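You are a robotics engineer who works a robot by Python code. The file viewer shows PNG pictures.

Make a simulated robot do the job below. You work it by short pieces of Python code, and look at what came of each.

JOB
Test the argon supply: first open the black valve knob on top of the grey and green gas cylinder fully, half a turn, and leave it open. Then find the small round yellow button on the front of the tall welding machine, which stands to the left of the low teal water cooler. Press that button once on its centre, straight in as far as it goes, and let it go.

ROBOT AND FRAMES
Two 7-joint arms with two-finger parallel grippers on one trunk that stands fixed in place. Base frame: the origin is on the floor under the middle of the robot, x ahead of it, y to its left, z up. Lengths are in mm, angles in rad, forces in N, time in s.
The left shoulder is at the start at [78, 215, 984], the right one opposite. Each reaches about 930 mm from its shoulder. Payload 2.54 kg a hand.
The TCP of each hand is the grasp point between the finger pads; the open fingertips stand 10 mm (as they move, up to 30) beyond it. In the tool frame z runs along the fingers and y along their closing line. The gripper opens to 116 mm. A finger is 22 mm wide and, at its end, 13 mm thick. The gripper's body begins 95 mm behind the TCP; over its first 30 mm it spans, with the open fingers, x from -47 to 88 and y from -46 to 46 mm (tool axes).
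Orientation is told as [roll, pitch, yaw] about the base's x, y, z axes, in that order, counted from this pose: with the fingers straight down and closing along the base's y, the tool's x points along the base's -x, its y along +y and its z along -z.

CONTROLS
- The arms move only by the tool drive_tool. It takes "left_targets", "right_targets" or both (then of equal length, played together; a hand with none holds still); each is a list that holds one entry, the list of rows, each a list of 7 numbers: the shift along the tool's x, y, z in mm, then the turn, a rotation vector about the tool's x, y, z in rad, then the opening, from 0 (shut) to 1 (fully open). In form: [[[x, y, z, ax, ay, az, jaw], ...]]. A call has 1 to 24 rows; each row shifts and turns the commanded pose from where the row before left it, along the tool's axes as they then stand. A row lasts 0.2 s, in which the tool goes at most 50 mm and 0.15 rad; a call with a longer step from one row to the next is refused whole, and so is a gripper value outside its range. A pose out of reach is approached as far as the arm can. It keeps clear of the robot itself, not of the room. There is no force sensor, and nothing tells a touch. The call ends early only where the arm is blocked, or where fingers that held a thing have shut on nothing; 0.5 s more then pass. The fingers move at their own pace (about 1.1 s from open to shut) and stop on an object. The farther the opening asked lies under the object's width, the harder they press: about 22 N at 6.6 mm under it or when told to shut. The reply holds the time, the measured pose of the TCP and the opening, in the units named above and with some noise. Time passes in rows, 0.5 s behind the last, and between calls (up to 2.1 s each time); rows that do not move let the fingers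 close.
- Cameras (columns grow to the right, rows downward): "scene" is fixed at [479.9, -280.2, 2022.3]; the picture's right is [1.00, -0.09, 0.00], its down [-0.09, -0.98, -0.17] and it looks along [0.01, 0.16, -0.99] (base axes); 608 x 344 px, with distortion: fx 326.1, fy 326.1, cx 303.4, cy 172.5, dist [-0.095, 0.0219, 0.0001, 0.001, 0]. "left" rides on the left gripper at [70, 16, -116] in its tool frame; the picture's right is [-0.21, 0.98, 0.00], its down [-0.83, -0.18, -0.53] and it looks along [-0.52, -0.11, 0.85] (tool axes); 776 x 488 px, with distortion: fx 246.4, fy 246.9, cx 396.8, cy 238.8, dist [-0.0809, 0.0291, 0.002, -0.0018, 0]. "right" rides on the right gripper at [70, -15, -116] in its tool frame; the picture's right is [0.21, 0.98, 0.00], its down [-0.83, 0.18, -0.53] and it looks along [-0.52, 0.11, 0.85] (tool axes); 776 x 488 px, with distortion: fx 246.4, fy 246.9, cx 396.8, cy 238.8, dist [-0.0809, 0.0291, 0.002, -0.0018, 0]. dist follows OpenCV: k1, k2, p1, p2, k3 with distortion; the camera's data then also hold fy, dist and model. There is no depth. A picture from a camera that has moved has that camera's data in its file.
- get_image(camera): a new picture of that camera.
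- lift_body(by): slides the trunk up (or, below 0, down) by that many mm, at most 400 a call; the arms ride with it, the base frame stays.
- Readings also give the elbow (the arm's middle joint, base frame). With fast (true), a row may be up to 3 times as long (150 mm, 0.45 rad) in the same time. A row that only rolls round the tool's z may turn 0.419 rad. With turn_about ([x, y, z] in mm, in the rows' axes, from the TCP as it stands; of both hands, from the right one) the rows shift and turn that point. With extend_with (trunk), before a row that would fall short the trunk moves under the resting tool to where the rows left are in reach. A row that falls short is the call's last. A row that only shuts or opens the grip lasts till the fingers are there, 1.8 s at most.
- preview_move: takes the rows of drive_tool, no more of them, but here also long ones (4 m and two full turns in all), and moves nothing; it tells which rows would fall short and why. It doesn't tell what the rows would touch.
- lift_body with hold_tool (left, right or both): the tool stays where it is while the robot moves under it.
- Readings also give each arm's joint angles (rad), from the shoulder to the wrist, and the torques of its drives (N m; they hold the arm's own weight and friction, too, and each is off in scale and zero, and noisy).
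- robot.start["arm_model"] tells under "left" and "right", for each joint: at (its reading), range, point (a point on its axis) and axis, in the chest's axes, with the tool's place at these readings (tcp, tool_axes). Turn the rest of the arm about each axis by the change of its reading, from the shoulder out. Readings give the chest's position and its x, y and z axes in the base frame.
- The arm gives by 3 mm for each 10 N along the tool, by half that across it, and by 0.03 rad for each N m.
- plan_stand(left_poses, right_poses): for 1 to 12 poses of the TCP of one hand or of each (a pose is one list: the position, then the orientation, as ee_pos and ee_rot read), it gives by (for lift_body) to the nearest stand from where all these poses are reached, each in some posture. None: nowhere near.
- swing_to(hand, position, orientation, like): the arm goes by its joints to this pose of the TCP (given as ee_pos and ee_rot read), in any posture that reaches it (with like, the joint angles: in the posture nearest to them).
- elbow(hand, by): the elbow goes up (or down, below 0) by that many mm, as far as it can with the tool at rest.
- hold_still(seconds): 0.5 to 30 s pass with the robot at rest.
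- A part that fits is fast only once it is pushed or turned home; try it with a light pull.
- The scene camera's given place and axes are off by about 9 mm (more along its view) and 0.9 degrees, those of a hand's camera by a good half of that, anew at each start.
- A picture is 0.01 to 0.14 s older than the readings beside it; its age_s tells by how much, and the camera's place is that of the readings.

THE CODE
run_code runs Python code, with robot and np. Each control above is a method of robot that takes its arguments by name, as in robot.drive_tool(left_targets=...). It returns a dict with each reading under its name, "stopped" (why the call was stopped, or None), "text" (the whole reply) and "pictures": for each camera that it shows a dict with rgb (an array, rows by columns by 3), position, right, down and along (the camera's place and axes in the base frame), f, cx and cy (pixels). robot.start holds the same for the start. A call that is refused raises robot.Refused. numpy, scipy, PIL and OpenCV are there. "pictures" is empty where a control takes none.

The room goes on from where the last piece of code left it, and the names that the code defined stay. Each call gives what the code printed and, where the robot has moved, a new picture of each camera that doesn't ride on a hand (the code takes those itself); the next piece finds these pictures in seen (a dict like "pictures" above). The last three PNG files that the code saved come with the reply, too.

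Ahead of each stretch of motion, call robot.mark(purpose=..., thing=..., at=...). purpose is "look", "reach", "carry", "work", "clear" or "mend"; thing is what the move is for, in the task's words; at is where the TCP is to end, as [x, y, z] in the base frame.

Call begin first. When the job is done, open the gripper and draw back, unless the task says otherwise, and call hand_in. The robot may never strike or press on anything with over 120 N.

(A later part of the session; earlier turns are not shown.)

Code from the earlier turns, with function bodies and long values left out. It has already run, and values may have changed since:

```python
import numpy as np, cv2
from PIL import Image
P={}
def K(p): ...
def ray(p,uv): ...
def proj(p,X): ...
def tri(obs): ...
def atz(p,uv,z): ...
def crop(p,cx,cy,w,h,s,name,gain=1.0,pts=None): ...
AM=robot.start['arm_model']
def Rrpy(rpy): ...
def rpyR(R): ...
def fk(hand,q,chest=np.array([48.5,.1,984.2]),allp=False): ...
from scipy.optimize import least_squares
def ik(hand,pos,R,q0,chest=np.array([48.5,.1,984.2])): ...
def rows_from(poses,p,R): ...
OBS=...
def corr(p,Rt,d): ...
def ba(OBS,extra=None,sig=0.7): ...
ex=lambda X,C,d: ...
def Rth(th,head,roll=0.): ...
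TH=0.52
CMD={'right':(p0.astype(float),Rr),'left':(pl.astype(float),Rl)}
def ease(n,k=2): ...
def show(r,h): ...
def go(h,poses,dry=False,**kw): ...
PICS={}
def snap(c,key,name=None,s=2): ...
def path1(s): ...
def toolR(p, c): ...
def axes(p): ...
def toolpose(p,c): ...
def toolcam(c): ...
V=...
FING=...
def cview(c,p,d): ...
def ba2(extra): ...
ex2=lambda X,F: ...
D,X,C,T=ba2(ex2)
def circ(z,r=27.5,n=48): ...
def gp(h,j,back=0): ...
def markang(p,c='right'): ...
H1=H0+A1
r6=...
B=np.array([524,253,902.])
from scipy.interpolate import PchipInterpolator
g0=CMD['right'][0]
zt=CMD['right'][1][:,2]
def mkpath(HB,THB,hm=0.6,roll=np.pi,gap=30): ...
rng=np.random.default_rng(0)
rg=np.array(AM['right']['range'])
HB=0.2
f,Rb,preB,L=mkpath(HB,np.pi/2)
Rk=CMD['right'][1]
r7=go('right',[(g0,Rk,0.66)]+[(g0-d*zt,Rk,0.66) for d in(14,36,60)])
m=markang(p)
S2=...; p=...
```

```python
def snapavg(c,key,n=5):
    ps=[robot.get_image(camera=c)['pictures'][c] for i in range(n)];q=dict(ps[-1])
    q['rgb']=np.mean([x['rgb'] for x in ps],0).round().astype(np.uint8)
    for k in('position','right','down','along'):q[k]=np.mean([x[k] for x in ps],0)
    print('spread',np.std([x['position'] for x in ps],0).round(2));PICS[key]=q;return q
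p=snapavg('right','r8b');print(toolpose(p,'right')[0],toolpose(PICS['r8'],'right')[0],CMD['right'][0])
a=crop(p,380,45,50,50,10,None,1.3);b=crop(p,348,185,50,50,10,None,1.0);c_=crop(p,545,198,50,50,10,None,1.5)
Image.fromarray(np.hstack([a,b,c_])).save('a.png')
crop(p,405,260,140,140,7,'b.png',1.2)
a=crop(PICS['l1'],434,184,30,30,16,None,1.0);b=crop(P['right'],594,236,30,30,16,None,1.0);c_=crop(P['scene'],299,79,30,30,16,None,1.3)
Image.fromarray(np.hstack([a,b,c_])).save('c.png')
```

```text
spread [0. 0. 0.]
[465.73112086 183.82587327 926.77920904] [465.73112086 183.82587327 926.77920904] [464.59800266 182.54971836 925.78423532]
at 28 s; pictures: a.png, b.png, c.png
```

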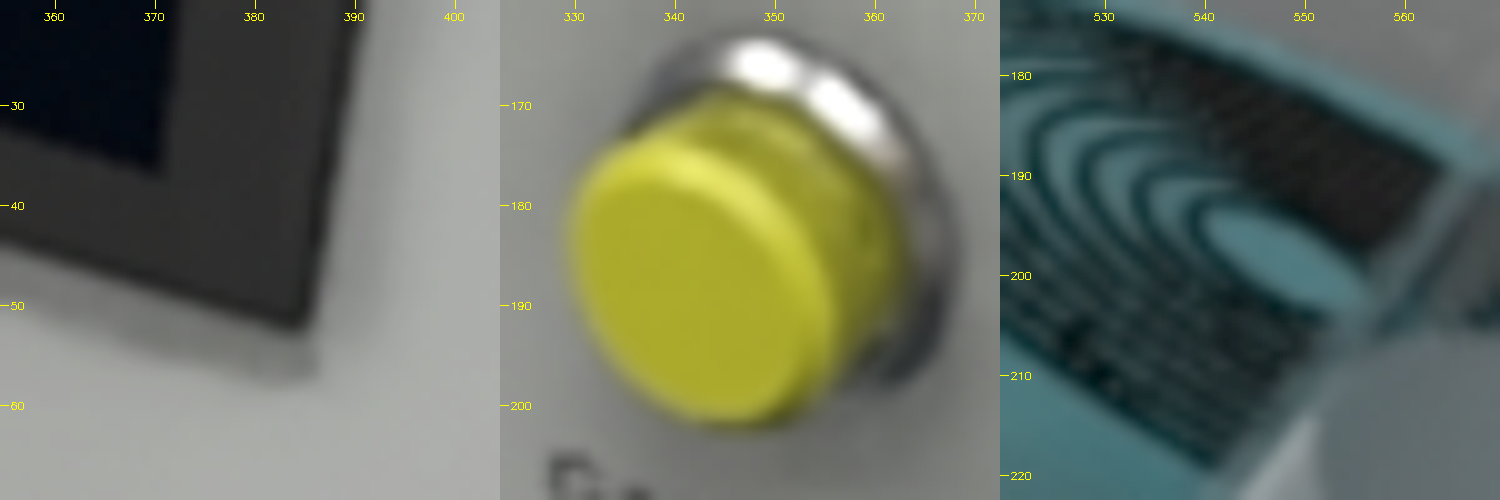

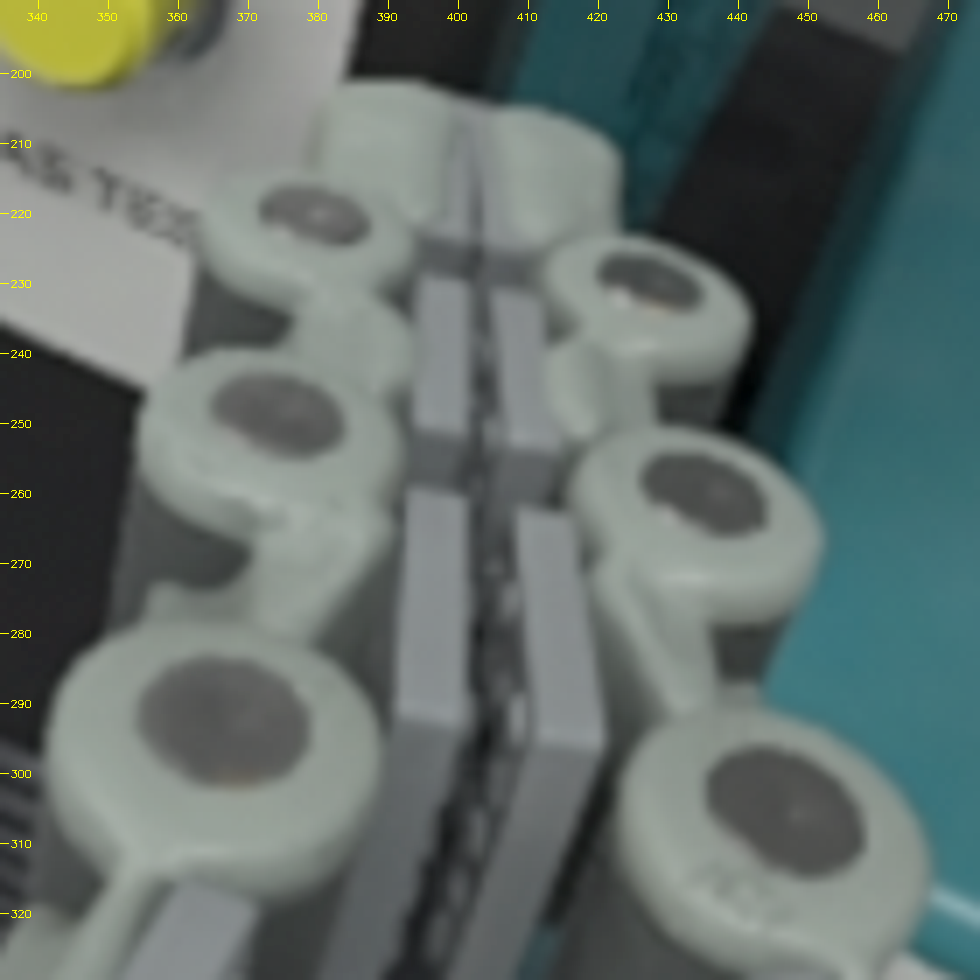

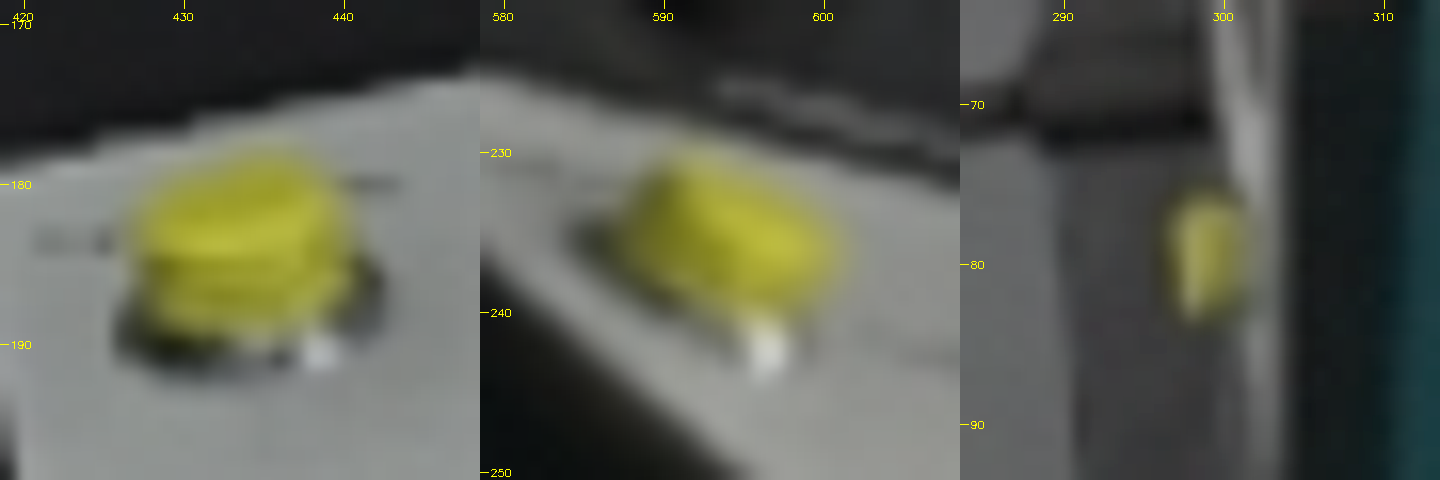

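```python
V['r8']=('right',PICS['r8']);V['r3']=('right',PICS['r3']);V['r4']=('right',PICS['r4'])
OBS['btn']=dict(scene=(297,79.4),left=(433.2,181.2),right=(595.5,232.8),r8=(341.6,189.3))
OBS['dbr'].update(r8=(385.2,52.7));OBS['fan'].update(r8=(548.3,198.7))
OBS['kin'].update(r3=(399.8,232.2));OBS['kout'].update(r3=(364.6,206.5))
OBS['cart'].update(r3=(398.5,358),r4=(234,247.5))
FING['right']=FING['right'][:7]+[((379.5,220.5),(427.4,229.8)),((374,248.5),(435,260)),((366.7,292.7),(446.7,305.5)),((402,203.5),(402.4,203.6))]
ex3=lambda X,F:np.r_[ex2(X,F),(F[7:10,0]-F[0:3,0])/.3,(F[0:3,1]-F[7:10,1]-39.1)/.5,(F[10,0]-F[3,0])/.3,(F[10,2]-30)/1.0]
D,X,C,T=ba2(ex3)
def atx(p,uv,x):
    o,d=ray(p,uv);return o+d*(x-o[0])/d[0]
for nm,pts,xs in [('cap',[(329.3,184),(333,195.5),(346,202.2),(331.5,177.5),(339,200.7),(356.3,191),(348,176.5)],[X['btn'][0]+1]),('collar',[(348,162.7),(358,166.5),(365.5,176),(368.3,186),(366,195.5),(361,198.5),(339,167)],[X['btn'][0]+k for k in(10,13,16)])]:
    for x in xs:
        W=np.array([atx(C['r8'],uv,x) for uv in pts])[:,1:]
        s=least_squares(lambda x:np.linalg.norm(W-x[:2],axis=1)-x[2],[253,900,12]);print(nm,round(x,1),s.x.round(1),s.fun.round(1))
```

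```text
[[ 4.511  -0.4797  7.3424 -0.0063 -0.0045 -0.0143]
 [ 5.4266 -4.1365  1.9287 -0.0028 -0.0027 -0.0014]
 [-4.32   -0.1853 11.9168 -0.0001  0.007  -0.007 ]]
[[3.1232 3.0611 3.2616 0.0024 0.0025 0.003 ]
 [1.5038 1.7334 1.9384 0.0029 0.0028 0.0021]
 [0.5012 0.1734 0.8905 0.0007 0.0011 0.0014]]
fan [919.  -11.  799.7] [1.3 0.8 1.3] [0.1, 0.9, 0.5, 0.1, 0.6]
crr [1055.  -164.8  793.9] [3.4 1.5 3.4] [0.1, 0.4, 0.3]
crl [1051.1  146.2  798.1] [4.9 2.  4.3] [0.8, 0.3, 1.3]
cfl [544.1 145.2 794.1] [1.6 1.4 3.2] [0.5, 0.5, 1.0]
cfr [ 544.5 -166.4  793.9] [0.9 0.7 2.1] [1.5, 1.2, 1.3, 0.1, 0.4]
cap [652.3  -7.1 967.5] [1.5 1.  1.9] [0.8, 0.6, 0.2]
btn [523.  251.4 900.2] [1.4 0.9 1.2] [0.4, 0.3, 0.4, 0.1]
gauge [ 704.5 -349.2 1040.1] [0.9 0.9 1.6] [0.3, 0.2, 0.7, 0.4]
pbr [537.6 220.3 831.9] [1.6 1.6 2.8] [0.1, 0.2]
ptr [ 541.2  220.2 1089.9] [1.2 1.2 1.3] [0.2, 0.3]
dbr [538.2 239.4 994.4] [1.2 0.6 0.6] [0.2, 0.4, 0.1]
dtr [ 538.1  239.5 1051.4] [1.3 1.3 1.5] [0.4, 0.5]
cart [ 501.2 -229.8  613.1] [1.  0.9 2.7] [0.4, 0.2, 0.1, 0.3, 0.2, 0.2]
fl1 [ 581.9 -293.     4.9] [1.9 1.8 4.9] [0.4, 0.2, 0.1]
fl2 [ 898.7 -292.3    4.8] [2.4 1.8 4.9] [0.2, 0.1, 0.1]
kout [ 741.9 -451.2 1036.1] [0.4 0.5 1.1] [0.7, 0.6, 0.4, 0.6, 0.9]
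kin [ 718.5 -450.9 1036.1] [0.3 0.5 1.1] [0.6, 0.5, 0.2, 0.6, 0.5]
right [11.9 51.  -4. ] [ 0.3  0.4  0.2 -0.3]
right [ 11.6  51.7 -27.6] [ 0.1  0.7  0.1 -0.6]
right [ 12.1  52.1 -51.5] [-0.   0.7 -0.1 -0.6]
right [10.3 39.7 23. ] [-0.2  0.7 -0.1 -0.2]
right [-10.5  39.3  22.9] [-0.6 -0.7 -0.6  0.2]
right [ 10.4  41.3 -46.9] [-0.3  0.7  0.  -0.8]
right [-10.4  41.5 -47. ] [ 0.1  0.1 -0.1 -0.1]
right [11.8 11.7 -1.1] [-0.  -0.2  0.2  0.1]
right [ 11.6  12.4 -24.3] [ 0.1  0.1  0.4 -0.1]
right [ 12.   12.8 -48.7] [ 0.2 -0.   0.4 -0. ]
right [10.1  0.1 28.5] [-0.4 -0.5 -0.4 -0.5]
cap 524.0 [251.1 900.4  12.6] [-0.2  0.7 -0.7 -0.5  0.4 -0.1  0.5]
collar 533.0 [248.6 903.7  15.5] [ 0.4  0.3 -0.4 -0.3  0.3  0.1 -0.4]
collar 536.0 [250.2 901.6  15.8] [ 0.4  0.3 -0.4 -0.3  0.3  0.1 -0.4]
collar 539.0 [251.8 899.5  16.1] [ 0.4  0.3 -0.4 -0.4  0.3  0.1 -0.4]
at 28 s; pictures: none, as the robot has not moved
```

```python
B=X['btn'].copy();TIP=29.0
pre2=B+[0,2.5,0]-TIP*Rb[:,2]-[26,0,0];dl=pre2-preB;print(pre2,dl)
r9=go('right',[(f(S2+(1-S2)*s)[0]+dl*s,f(S2+(1-S2)*s)[1],0) for s in ease(6,2)])
if r9:
    p=snap('right','r9','a.png');pc=cview('right',p,D)
    for n in ['btn','pbr','dbr']: print(n,proj(pc,X[n]).round(1))
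    aa=np.linspace(0,2*np.pi,32,endpoint=False);bc=lambda x,r:np.c_[np.full(32,x),B[1]+r*np.cos(aa),B[2]+r*np.sin(aa)]
    crop(p,402,200,90,90,11,'b.png',1.1,proj(pc,np.r_[bc(524,12.5),bc(538.5,16)]))
    print('tool from camera',toolpose(p,'right')[0].round(1),toolpose(p,'right')[1][:,2].round(3))
    crop(snap('scene','s9'),285,80,70,50,14,'c.png',1.4)
```

```text
[468.61216847 248.14502358 900.20457252] [ 4.01416581  1.1051035  -1.79542748]
rows 6 max step 17.7 0.069
every row is in reach
t 30.1 stopped None
  right ee_pos [470.5, 249.8, 901.2]
  right ee_rot [-0.027, 1.567, -2.97]
  right grip_width 0.4
  right joint angles [1.855, -0.408, -1.932, 1.813, -2.791, 1.883, 2.115]
  right joint torques [11.55, 4.31, 7.31, -2.34, -1.33, 0.97, 0.05]
  right elbow [378.6, -58.7, 1065.3]
code8:18: UserWarning: Gimbal lock detected. Setting third angle to zero since it is not possible to uniquely determine all angles.
  CMD[h]=(np.array(poses[-1][0],float),poses[-1][1]);show(r,h);return r
  cmd [468.6 248.1 900.2] [2.942 1.571 0.   ] chest [47.7, -1.3, 983.9]
btn [[410.7 207.6]]
pbr [[427.5 280.9]]
dbr [[475.   57.6]]
tool from camera [469.2 250.5 902.3] [0.98  0.198 0.   ]
at 30 s; pictures: scene, a.png, b.png, c.png
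```

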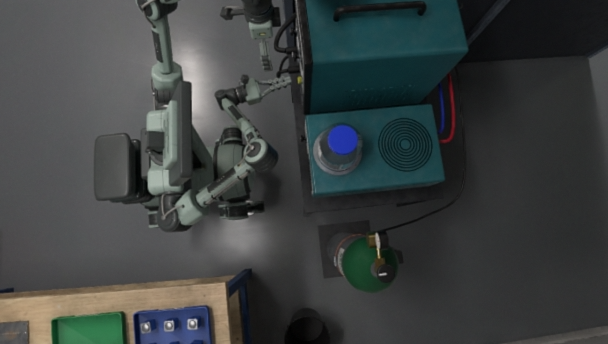

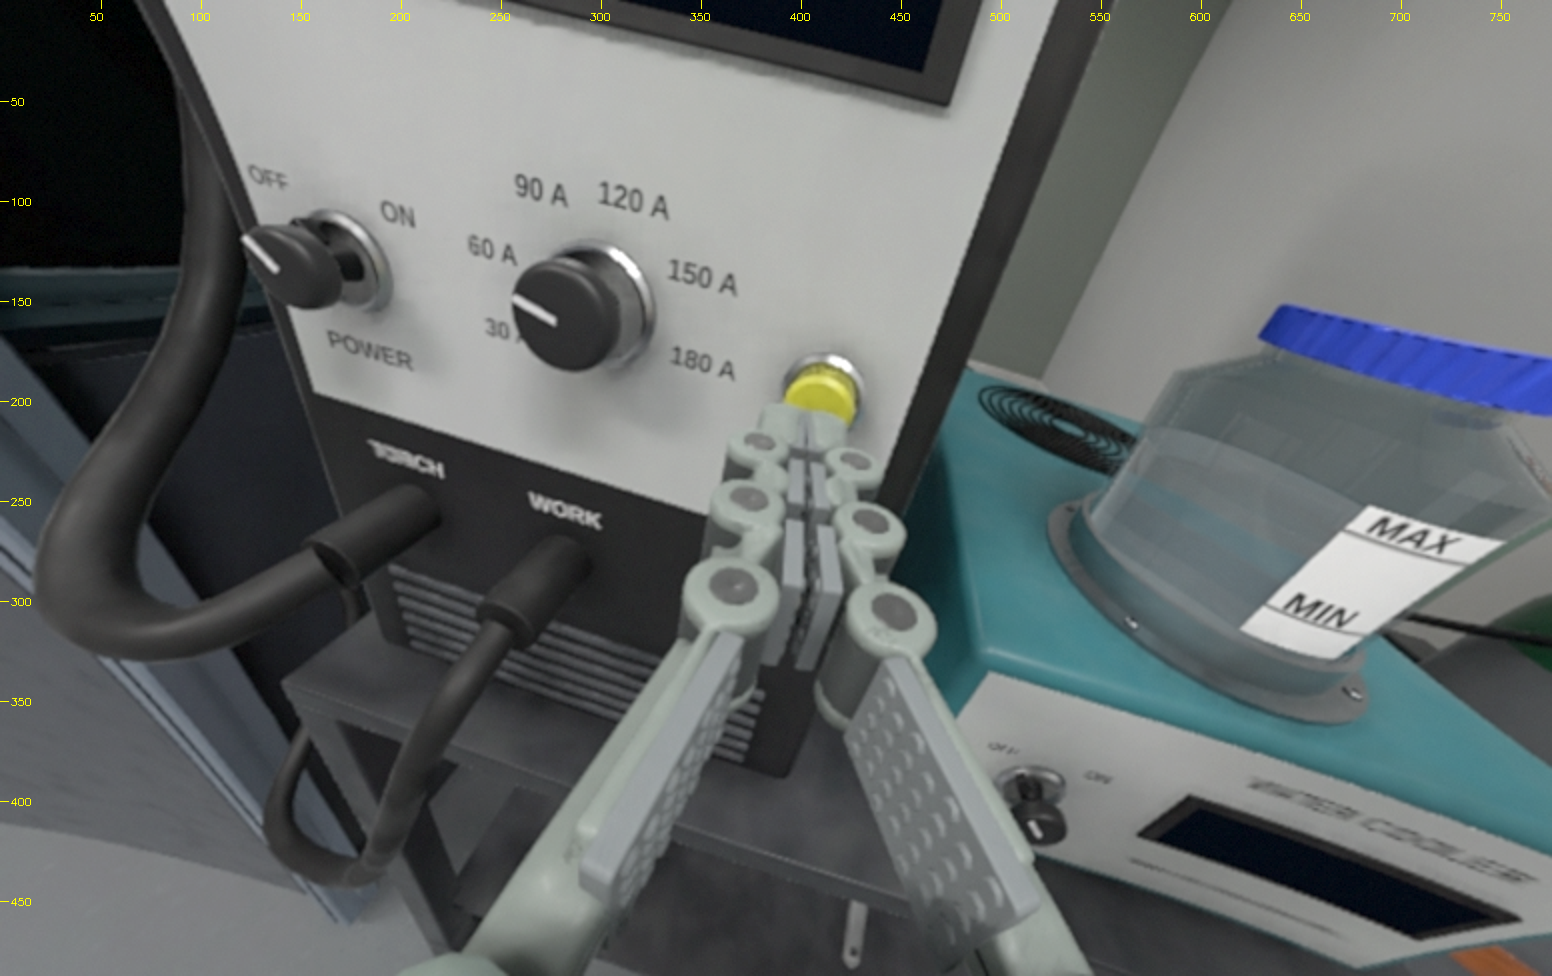

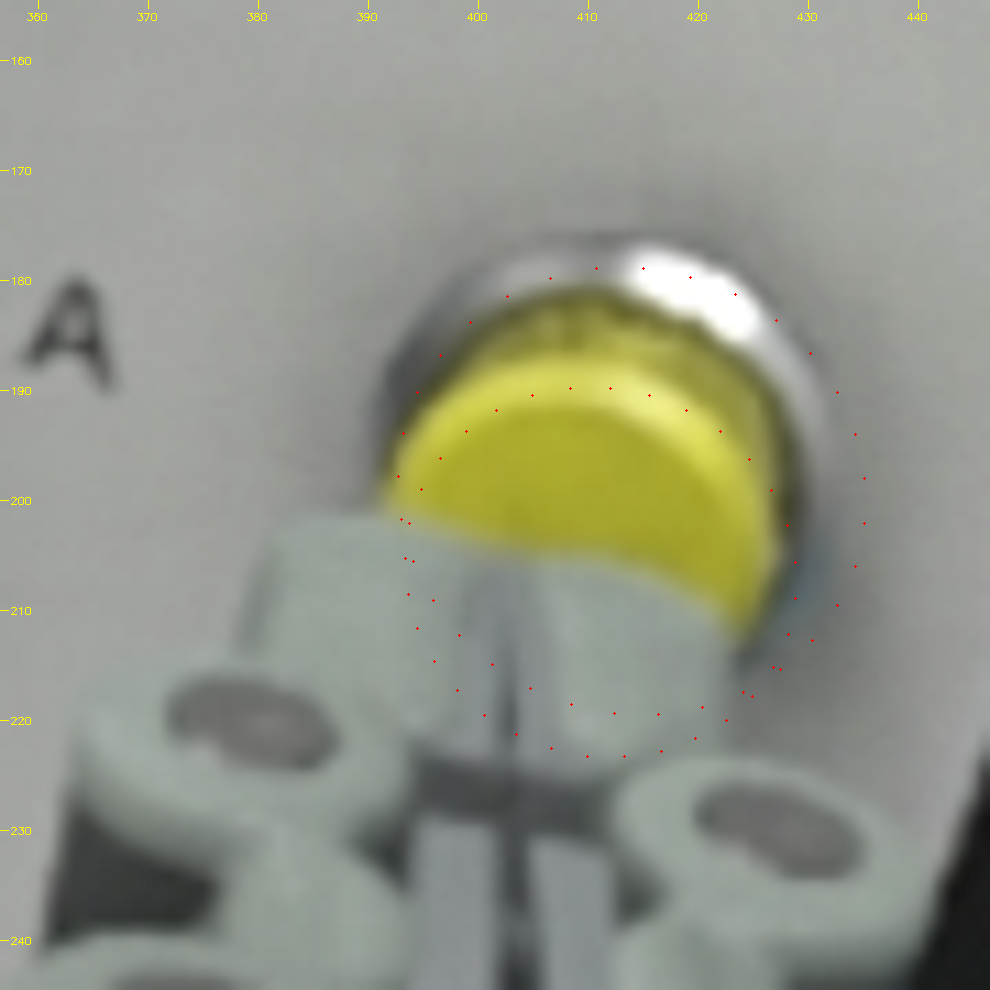

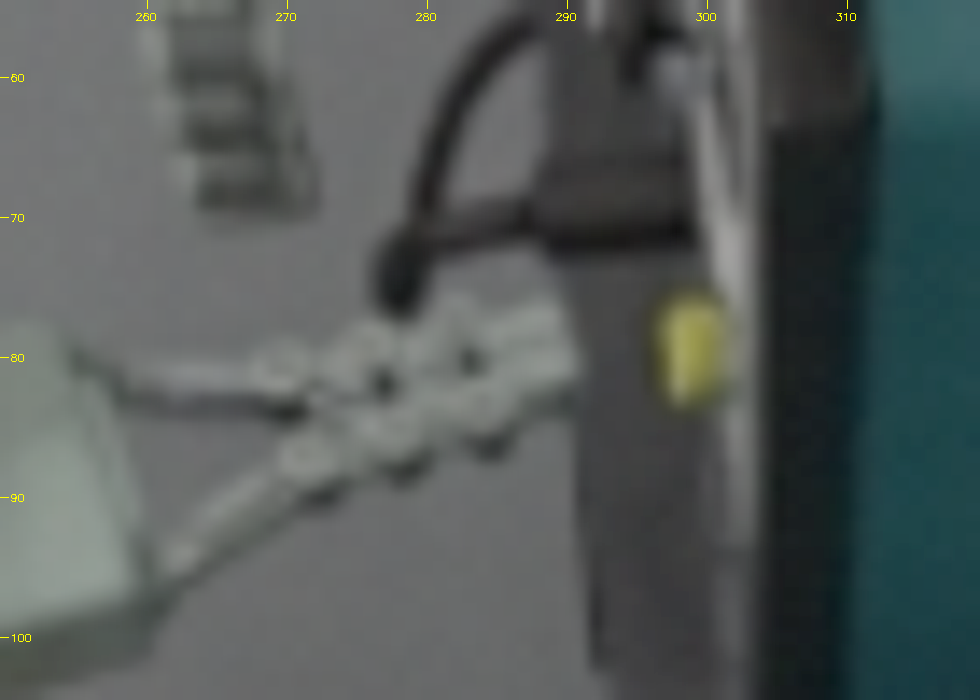

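```python
import warnings;warnings.filterwarnings('ignore')
def pp_(d): return (pre2+[d,-0.7*min(1,d/18),0],Rb,0)
robot.mark(purpose='work',thing='yellow button on the welding machine',at=[float(v) for v in pp_(36)[0]])
r10=go('right',[pp_(d) for d in(8,16,22,27,31,34,36)])
p=snap('right','r10','a.png');pc=cview('right',p,D)
crop(p,402,205,90,90,11,'b.png',1.1,proj(pc,bc(538.5,16)))
print('tool from camera',toolpose(p,'right')[0].round(1),toolpose(p,'right')[1][:,2].round(3))
crop(snap('scene','s10'),285,80,70,50,14,'c.png',1.4)
```

```text
rows 7 max step 8.0 0.0
every row is in reach
t 31.6 stopped None
  right ee_pos [503.5, 249.1, 901.0]
  right ee_rot [-0.186, 1.569, -3.13]
  right grip_width 0.4
  right joint angles [1.906, -0.386, -1.983, 1.772, -2.761, 1.778, 2.159]
  right joint torques [14.16, 6.58, 7.14, -6.38, -1.9, 1.04, -0.04]
  right elbow [380.0, -66.1, 1080.3]
  cmd [504.6 247.4 900.2] [2.942 1.571 0.   ] chest [47.2, -1.3, 983.6]
tool from camera [501.7 248.3 901.3] [ 0.98  0.2  -0.  ]
at 32 s; pictures: scene, a.png, b.png, c.png
```

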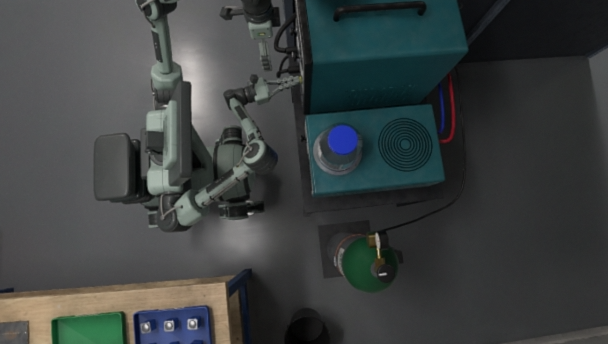

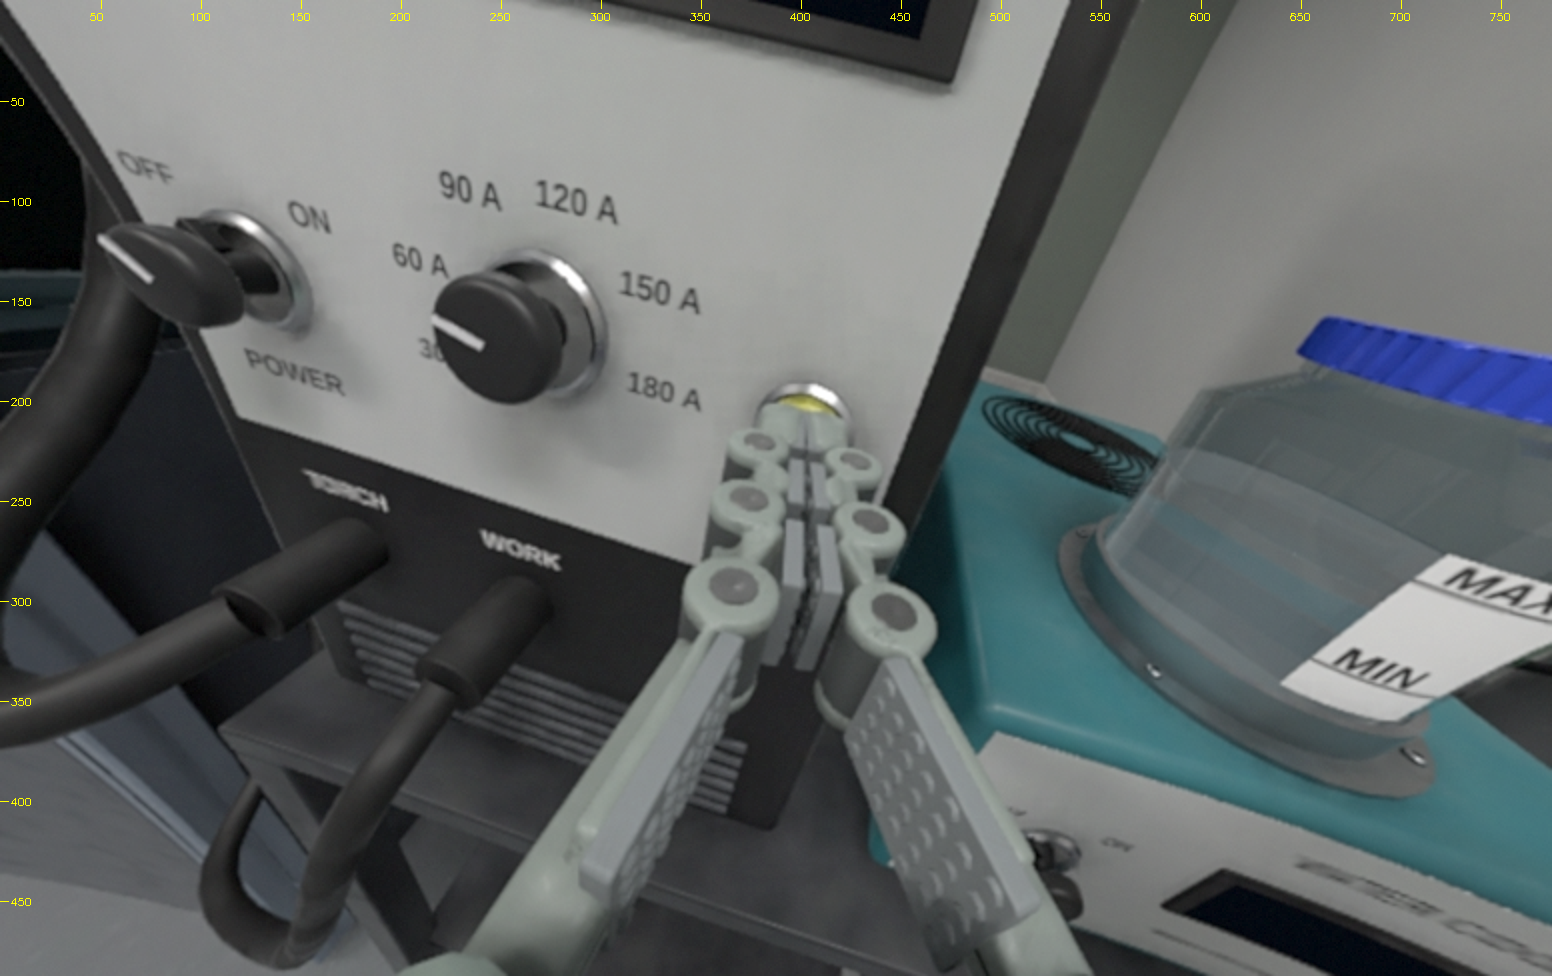

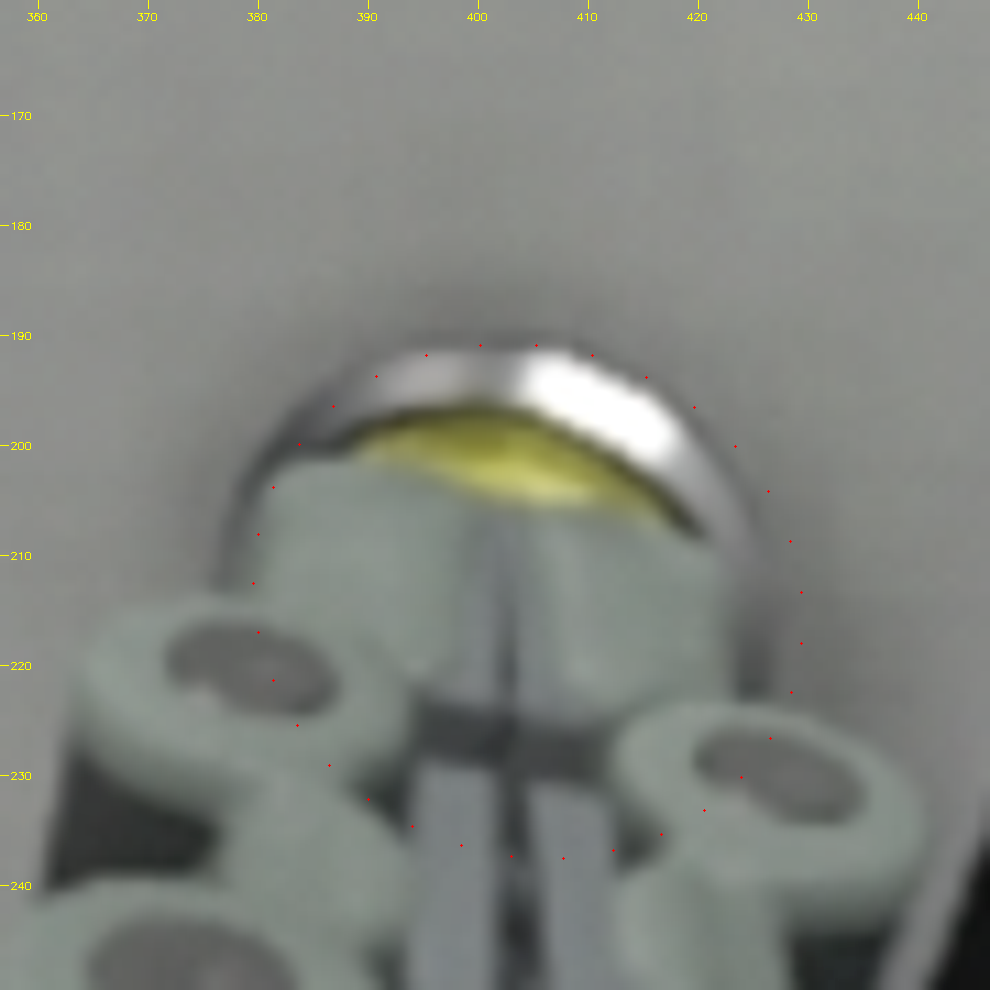

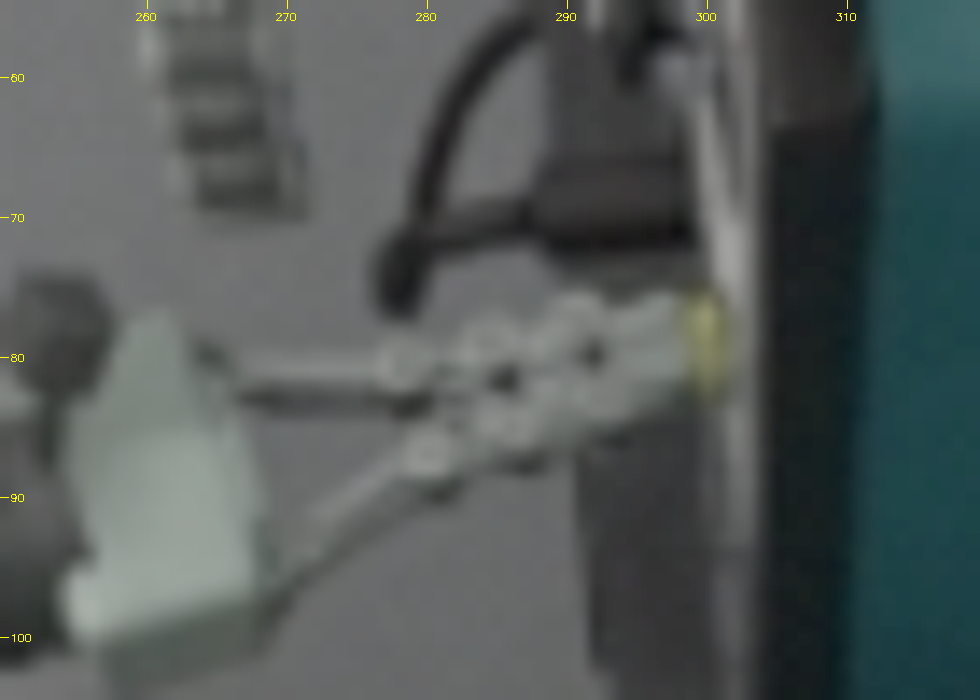

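```python
robot.mark(purpose='work',thing='yellow button on the welding machine',at=[float(v) for v in pp_(40)[0]])
r11=go('right',[pp_(d) for d in(38,40)])
p=snap('right','r11')
print('tool from camera',toolpose(p,'right')[0].round(1),toolpose(p,'right')[1][:,2].round(3))
Image.fromarray(np.hstack([crop(PICS[k],402,208,64,50,11,None,1.1) for k in('r10','r11')])).save('a.png')
snap('scene','s11')
Image.fromarray(np.hstack([crop(PICS[k],292,80,34,30,14,None,1.4) for k in('s9','s10','s11')])).save('b.png')
crop(p,388,244,776,488,2,'c.png',1.3)
```

```text
rows 2 max step 2.0 0.0
every row is in reach
t 32.2 stopped None
  right ee_pos [504.0, 249.1, 901.0]
  right ee_rot [-0.04, 1.571, -2.981]
  right grip_width 0.4
  right joint angles [1.904, -0.386, -1.983, 1.77, -2.763, 1.777, 2.157]
  right joint torques [13.61, 9.91, 5.12, -8.55, -1.69, 0.65, 0.0]
  right elbow [382.4, -65.6, 1082.6]
  cmd [508.6 247.4 900.2] [2.942 1.571 0.   ] chest [47.3, -1.2, 985.1]
tool from camera [502.1 248.4 901.2] [0.98 0.2  0.  ]
at 32 s; pictures: scene, a.png, b.png, c.png
```

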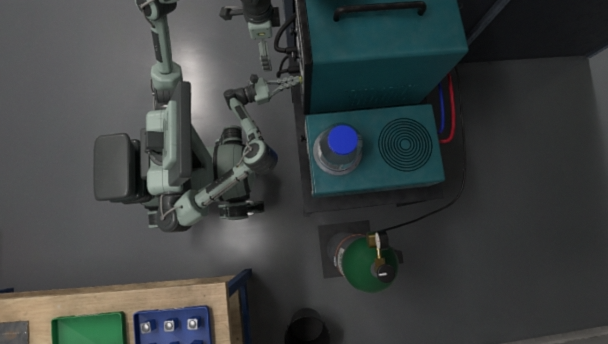

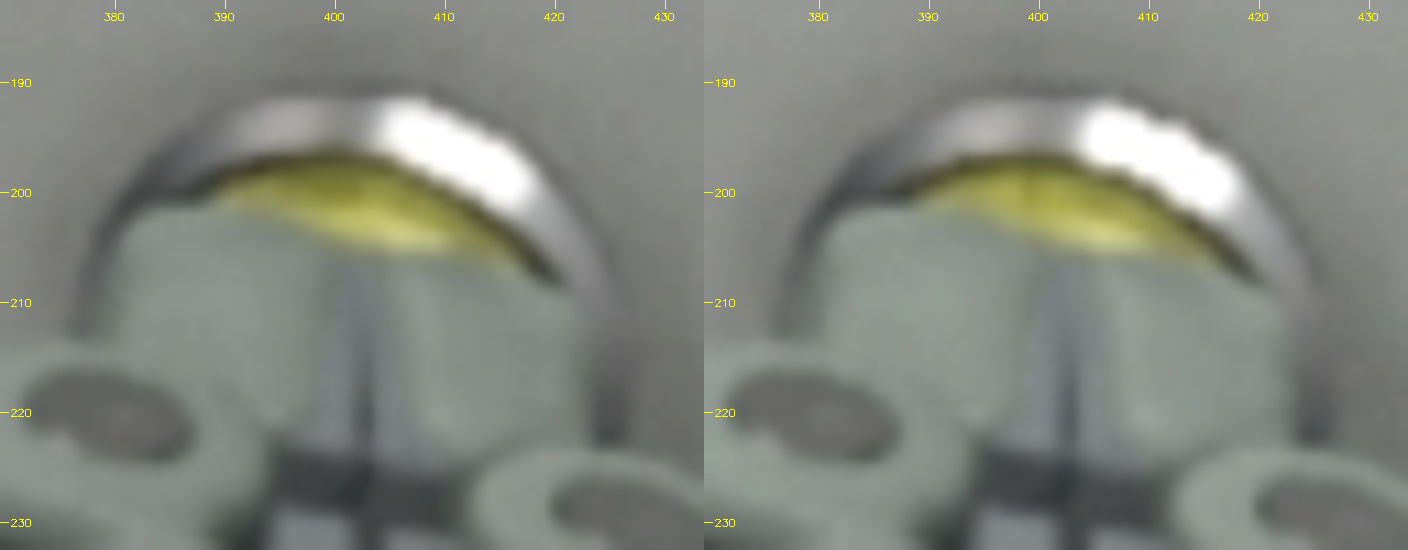

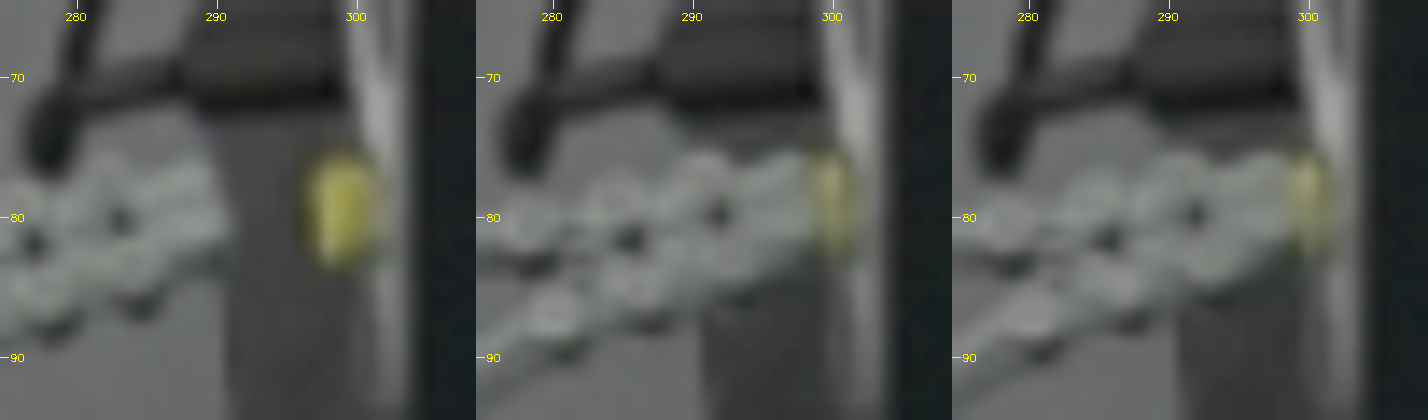

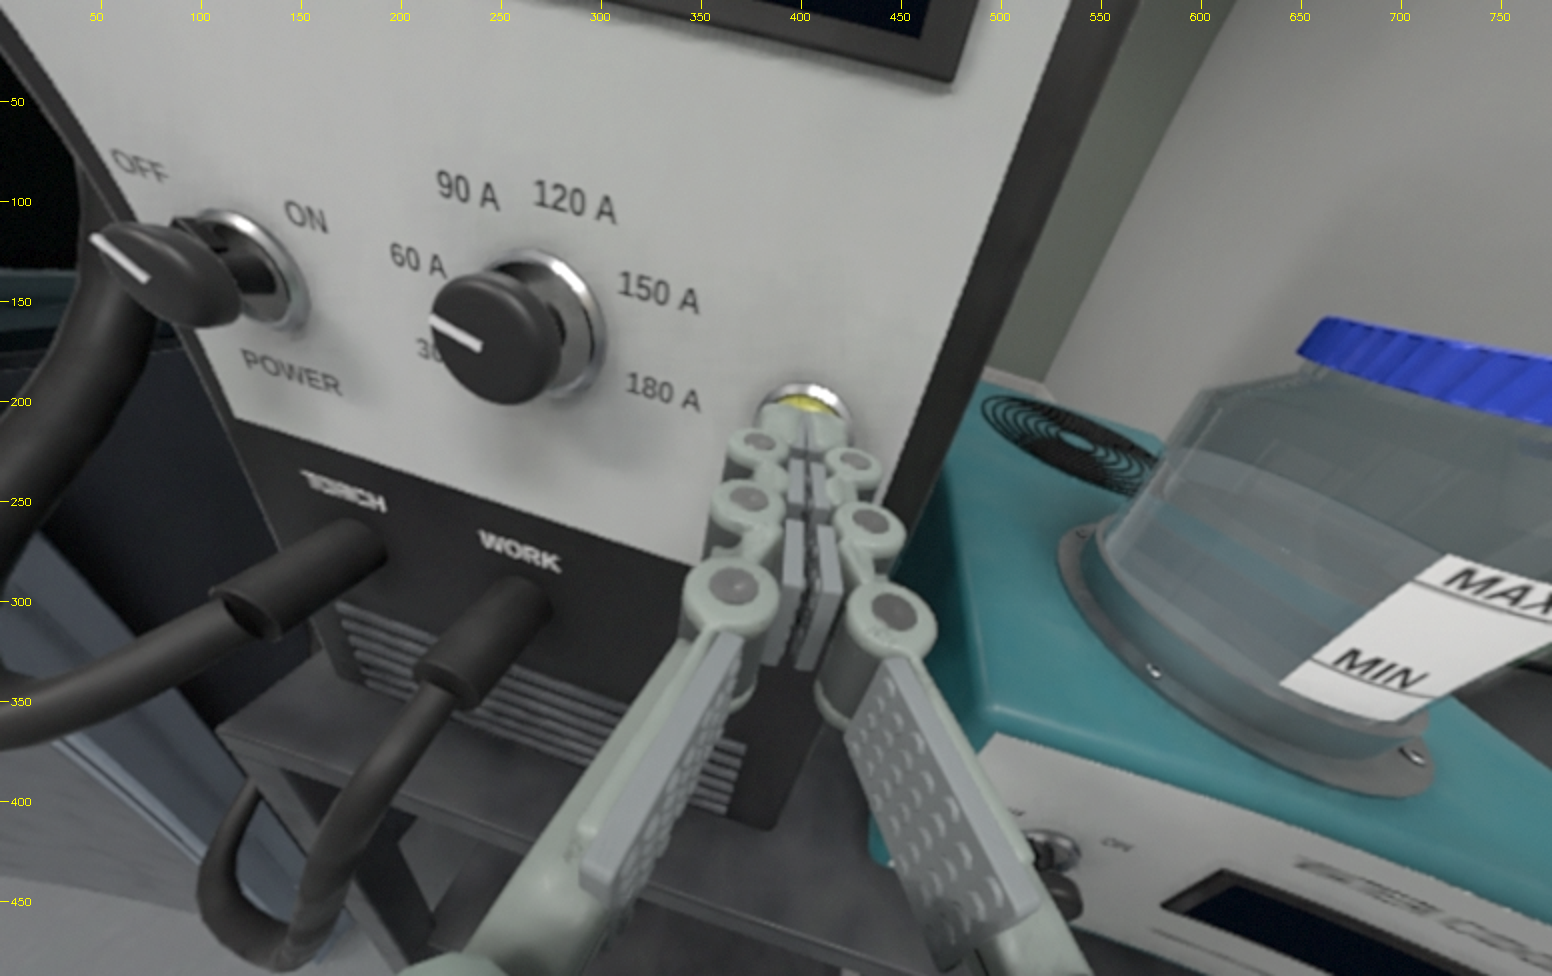

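```python
endp=np.array([415,145,960.]);a=pp_(2)[0]
poses=[pp_(30),pp_(16),pp_(2)]
for s in np.cumsum([.7,1,1,1,1,.7,.35])/5.75:
    poses.append((a+(endp-a)*s,Rth(np.pi/2+(1.0-np.pi/2)*s,HB+(0.52-HB)*s,np.pi),min(1,s*1.6)))
robot.mark(purpose='clear',thing='yellow button on the welding machine',at=[float(v) for v in endp])
r12=go('right',poses)
p=snap('right','r12','a.png');snap('scene','s12');snap('left','l12')
Image.fromarray(np.hstack([crop(P['scene'],382,262,50,66,8,None,1.4),crop(PICS['s12'],382,262,50,66,8,None,1.4),crop(PICS['l12'],158,342,84,66,8,None,1.4)])).save('b.png')
Image.fromarray(np.vstack([crop(q,450,180,240,60,6,None,1.2) for q in(P['left'],PICS['l12'])])).save('c.png')
print(markang(P['scene'],'scene'),markang(PICS['s12'],'scene'))
```

```text
rows 10 max step 22.9 0.114
every row is in reach
t 34.7 stopped None
  right ee_pos [416.5, 145.6, 961.0]
  right ee_rot [-0.006, 1.005, -2.627]
  right grip_width 115.9
  right joint angles [2.101, 0.182, -1.553, 2.271, -2.117, 1.393, 1.749]
  right joint torques [11.14, 2.47, 7.37, -4.71, -1.34, 0.42, 0.04]
  right elbow [378.0, -260.4, 1159.7]
  cmd [415. 145. 960.] [ 0.     1.    -2.622] chest [48.1, -0.7, 984.4]
(0.5, array([10.5, -0.6]), np.float64(144.75)) (-178.7, array([-11.6,  -0.6]), np.float64(150.625))
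at 35 s; pictures: scene, a.png, b.png, c.png
```

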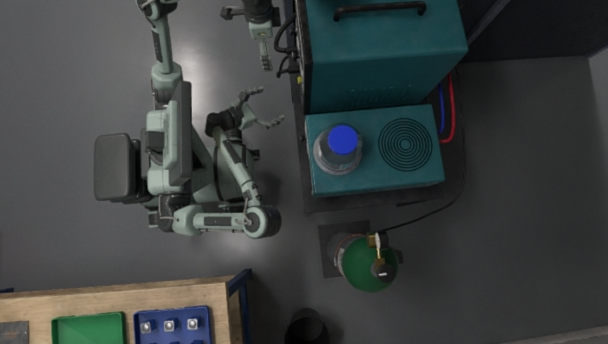

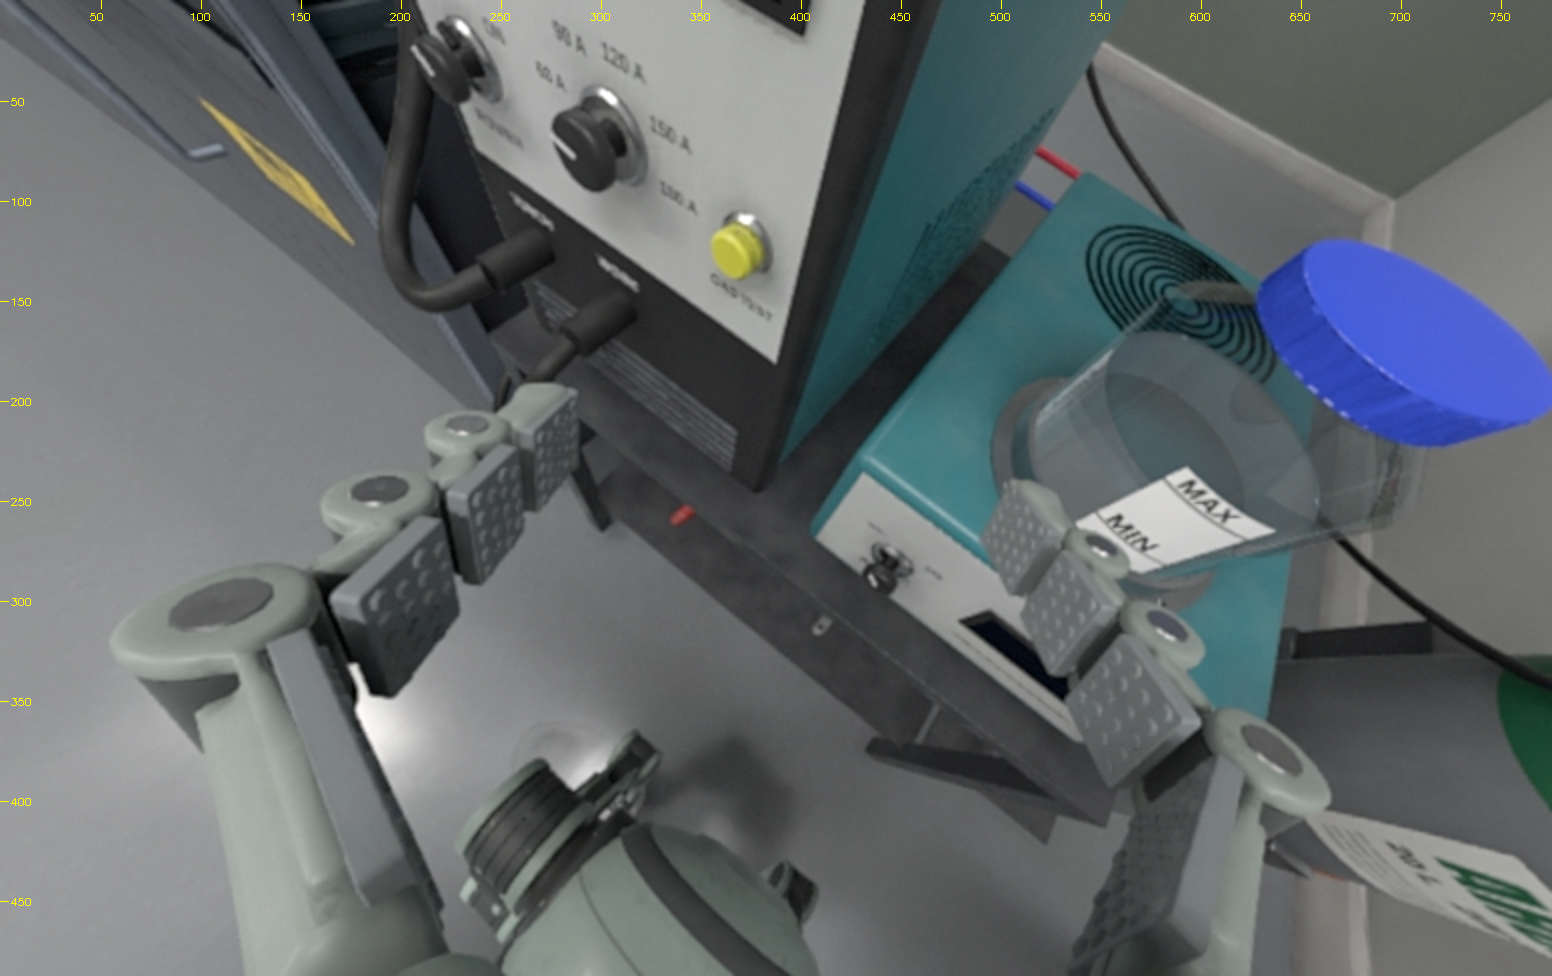

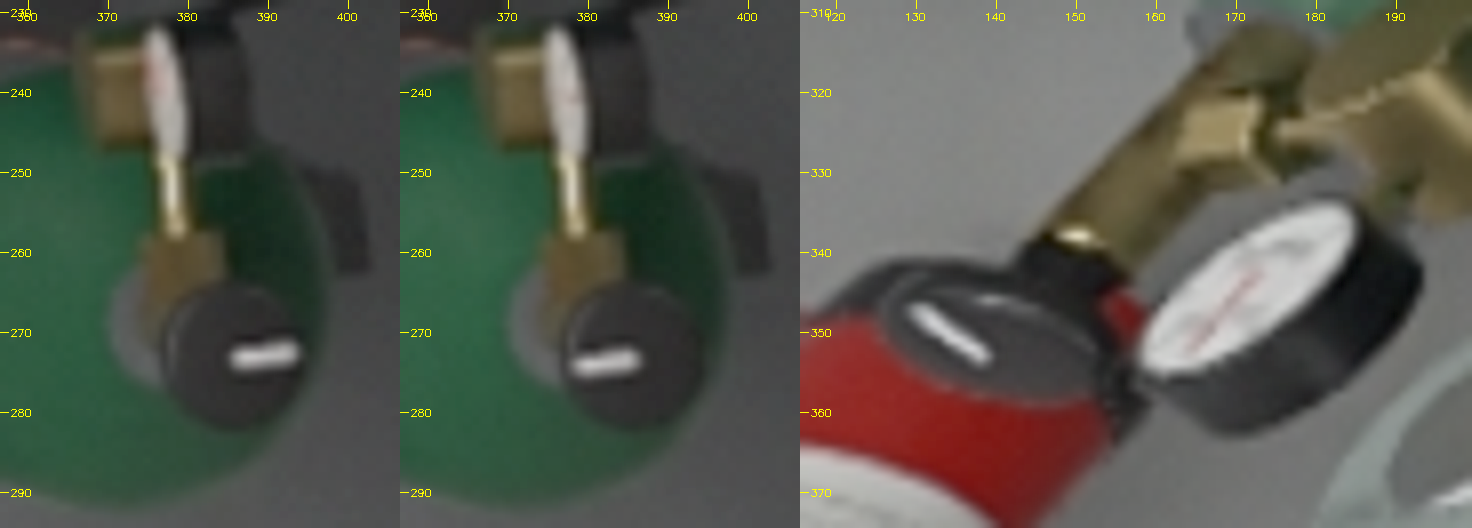

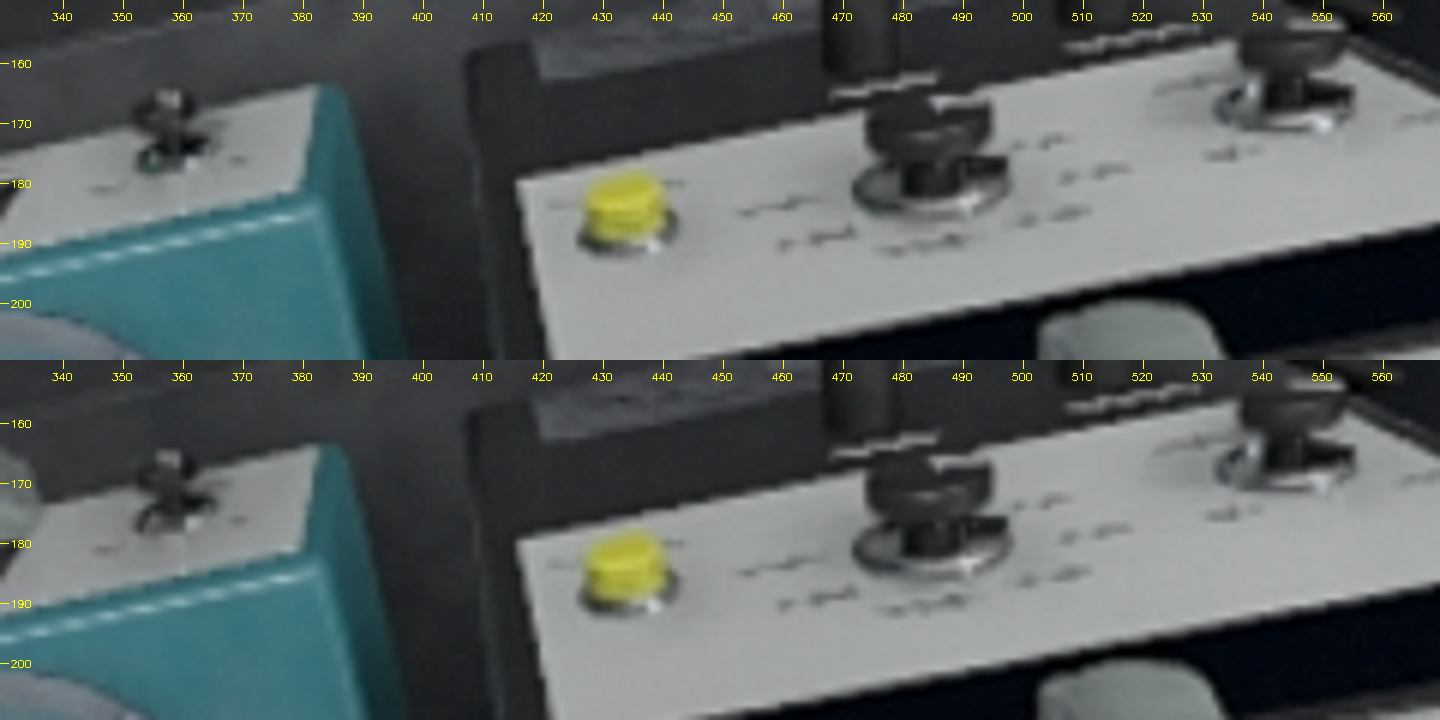

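Request:
hand_in()

```text
Handed in.
```

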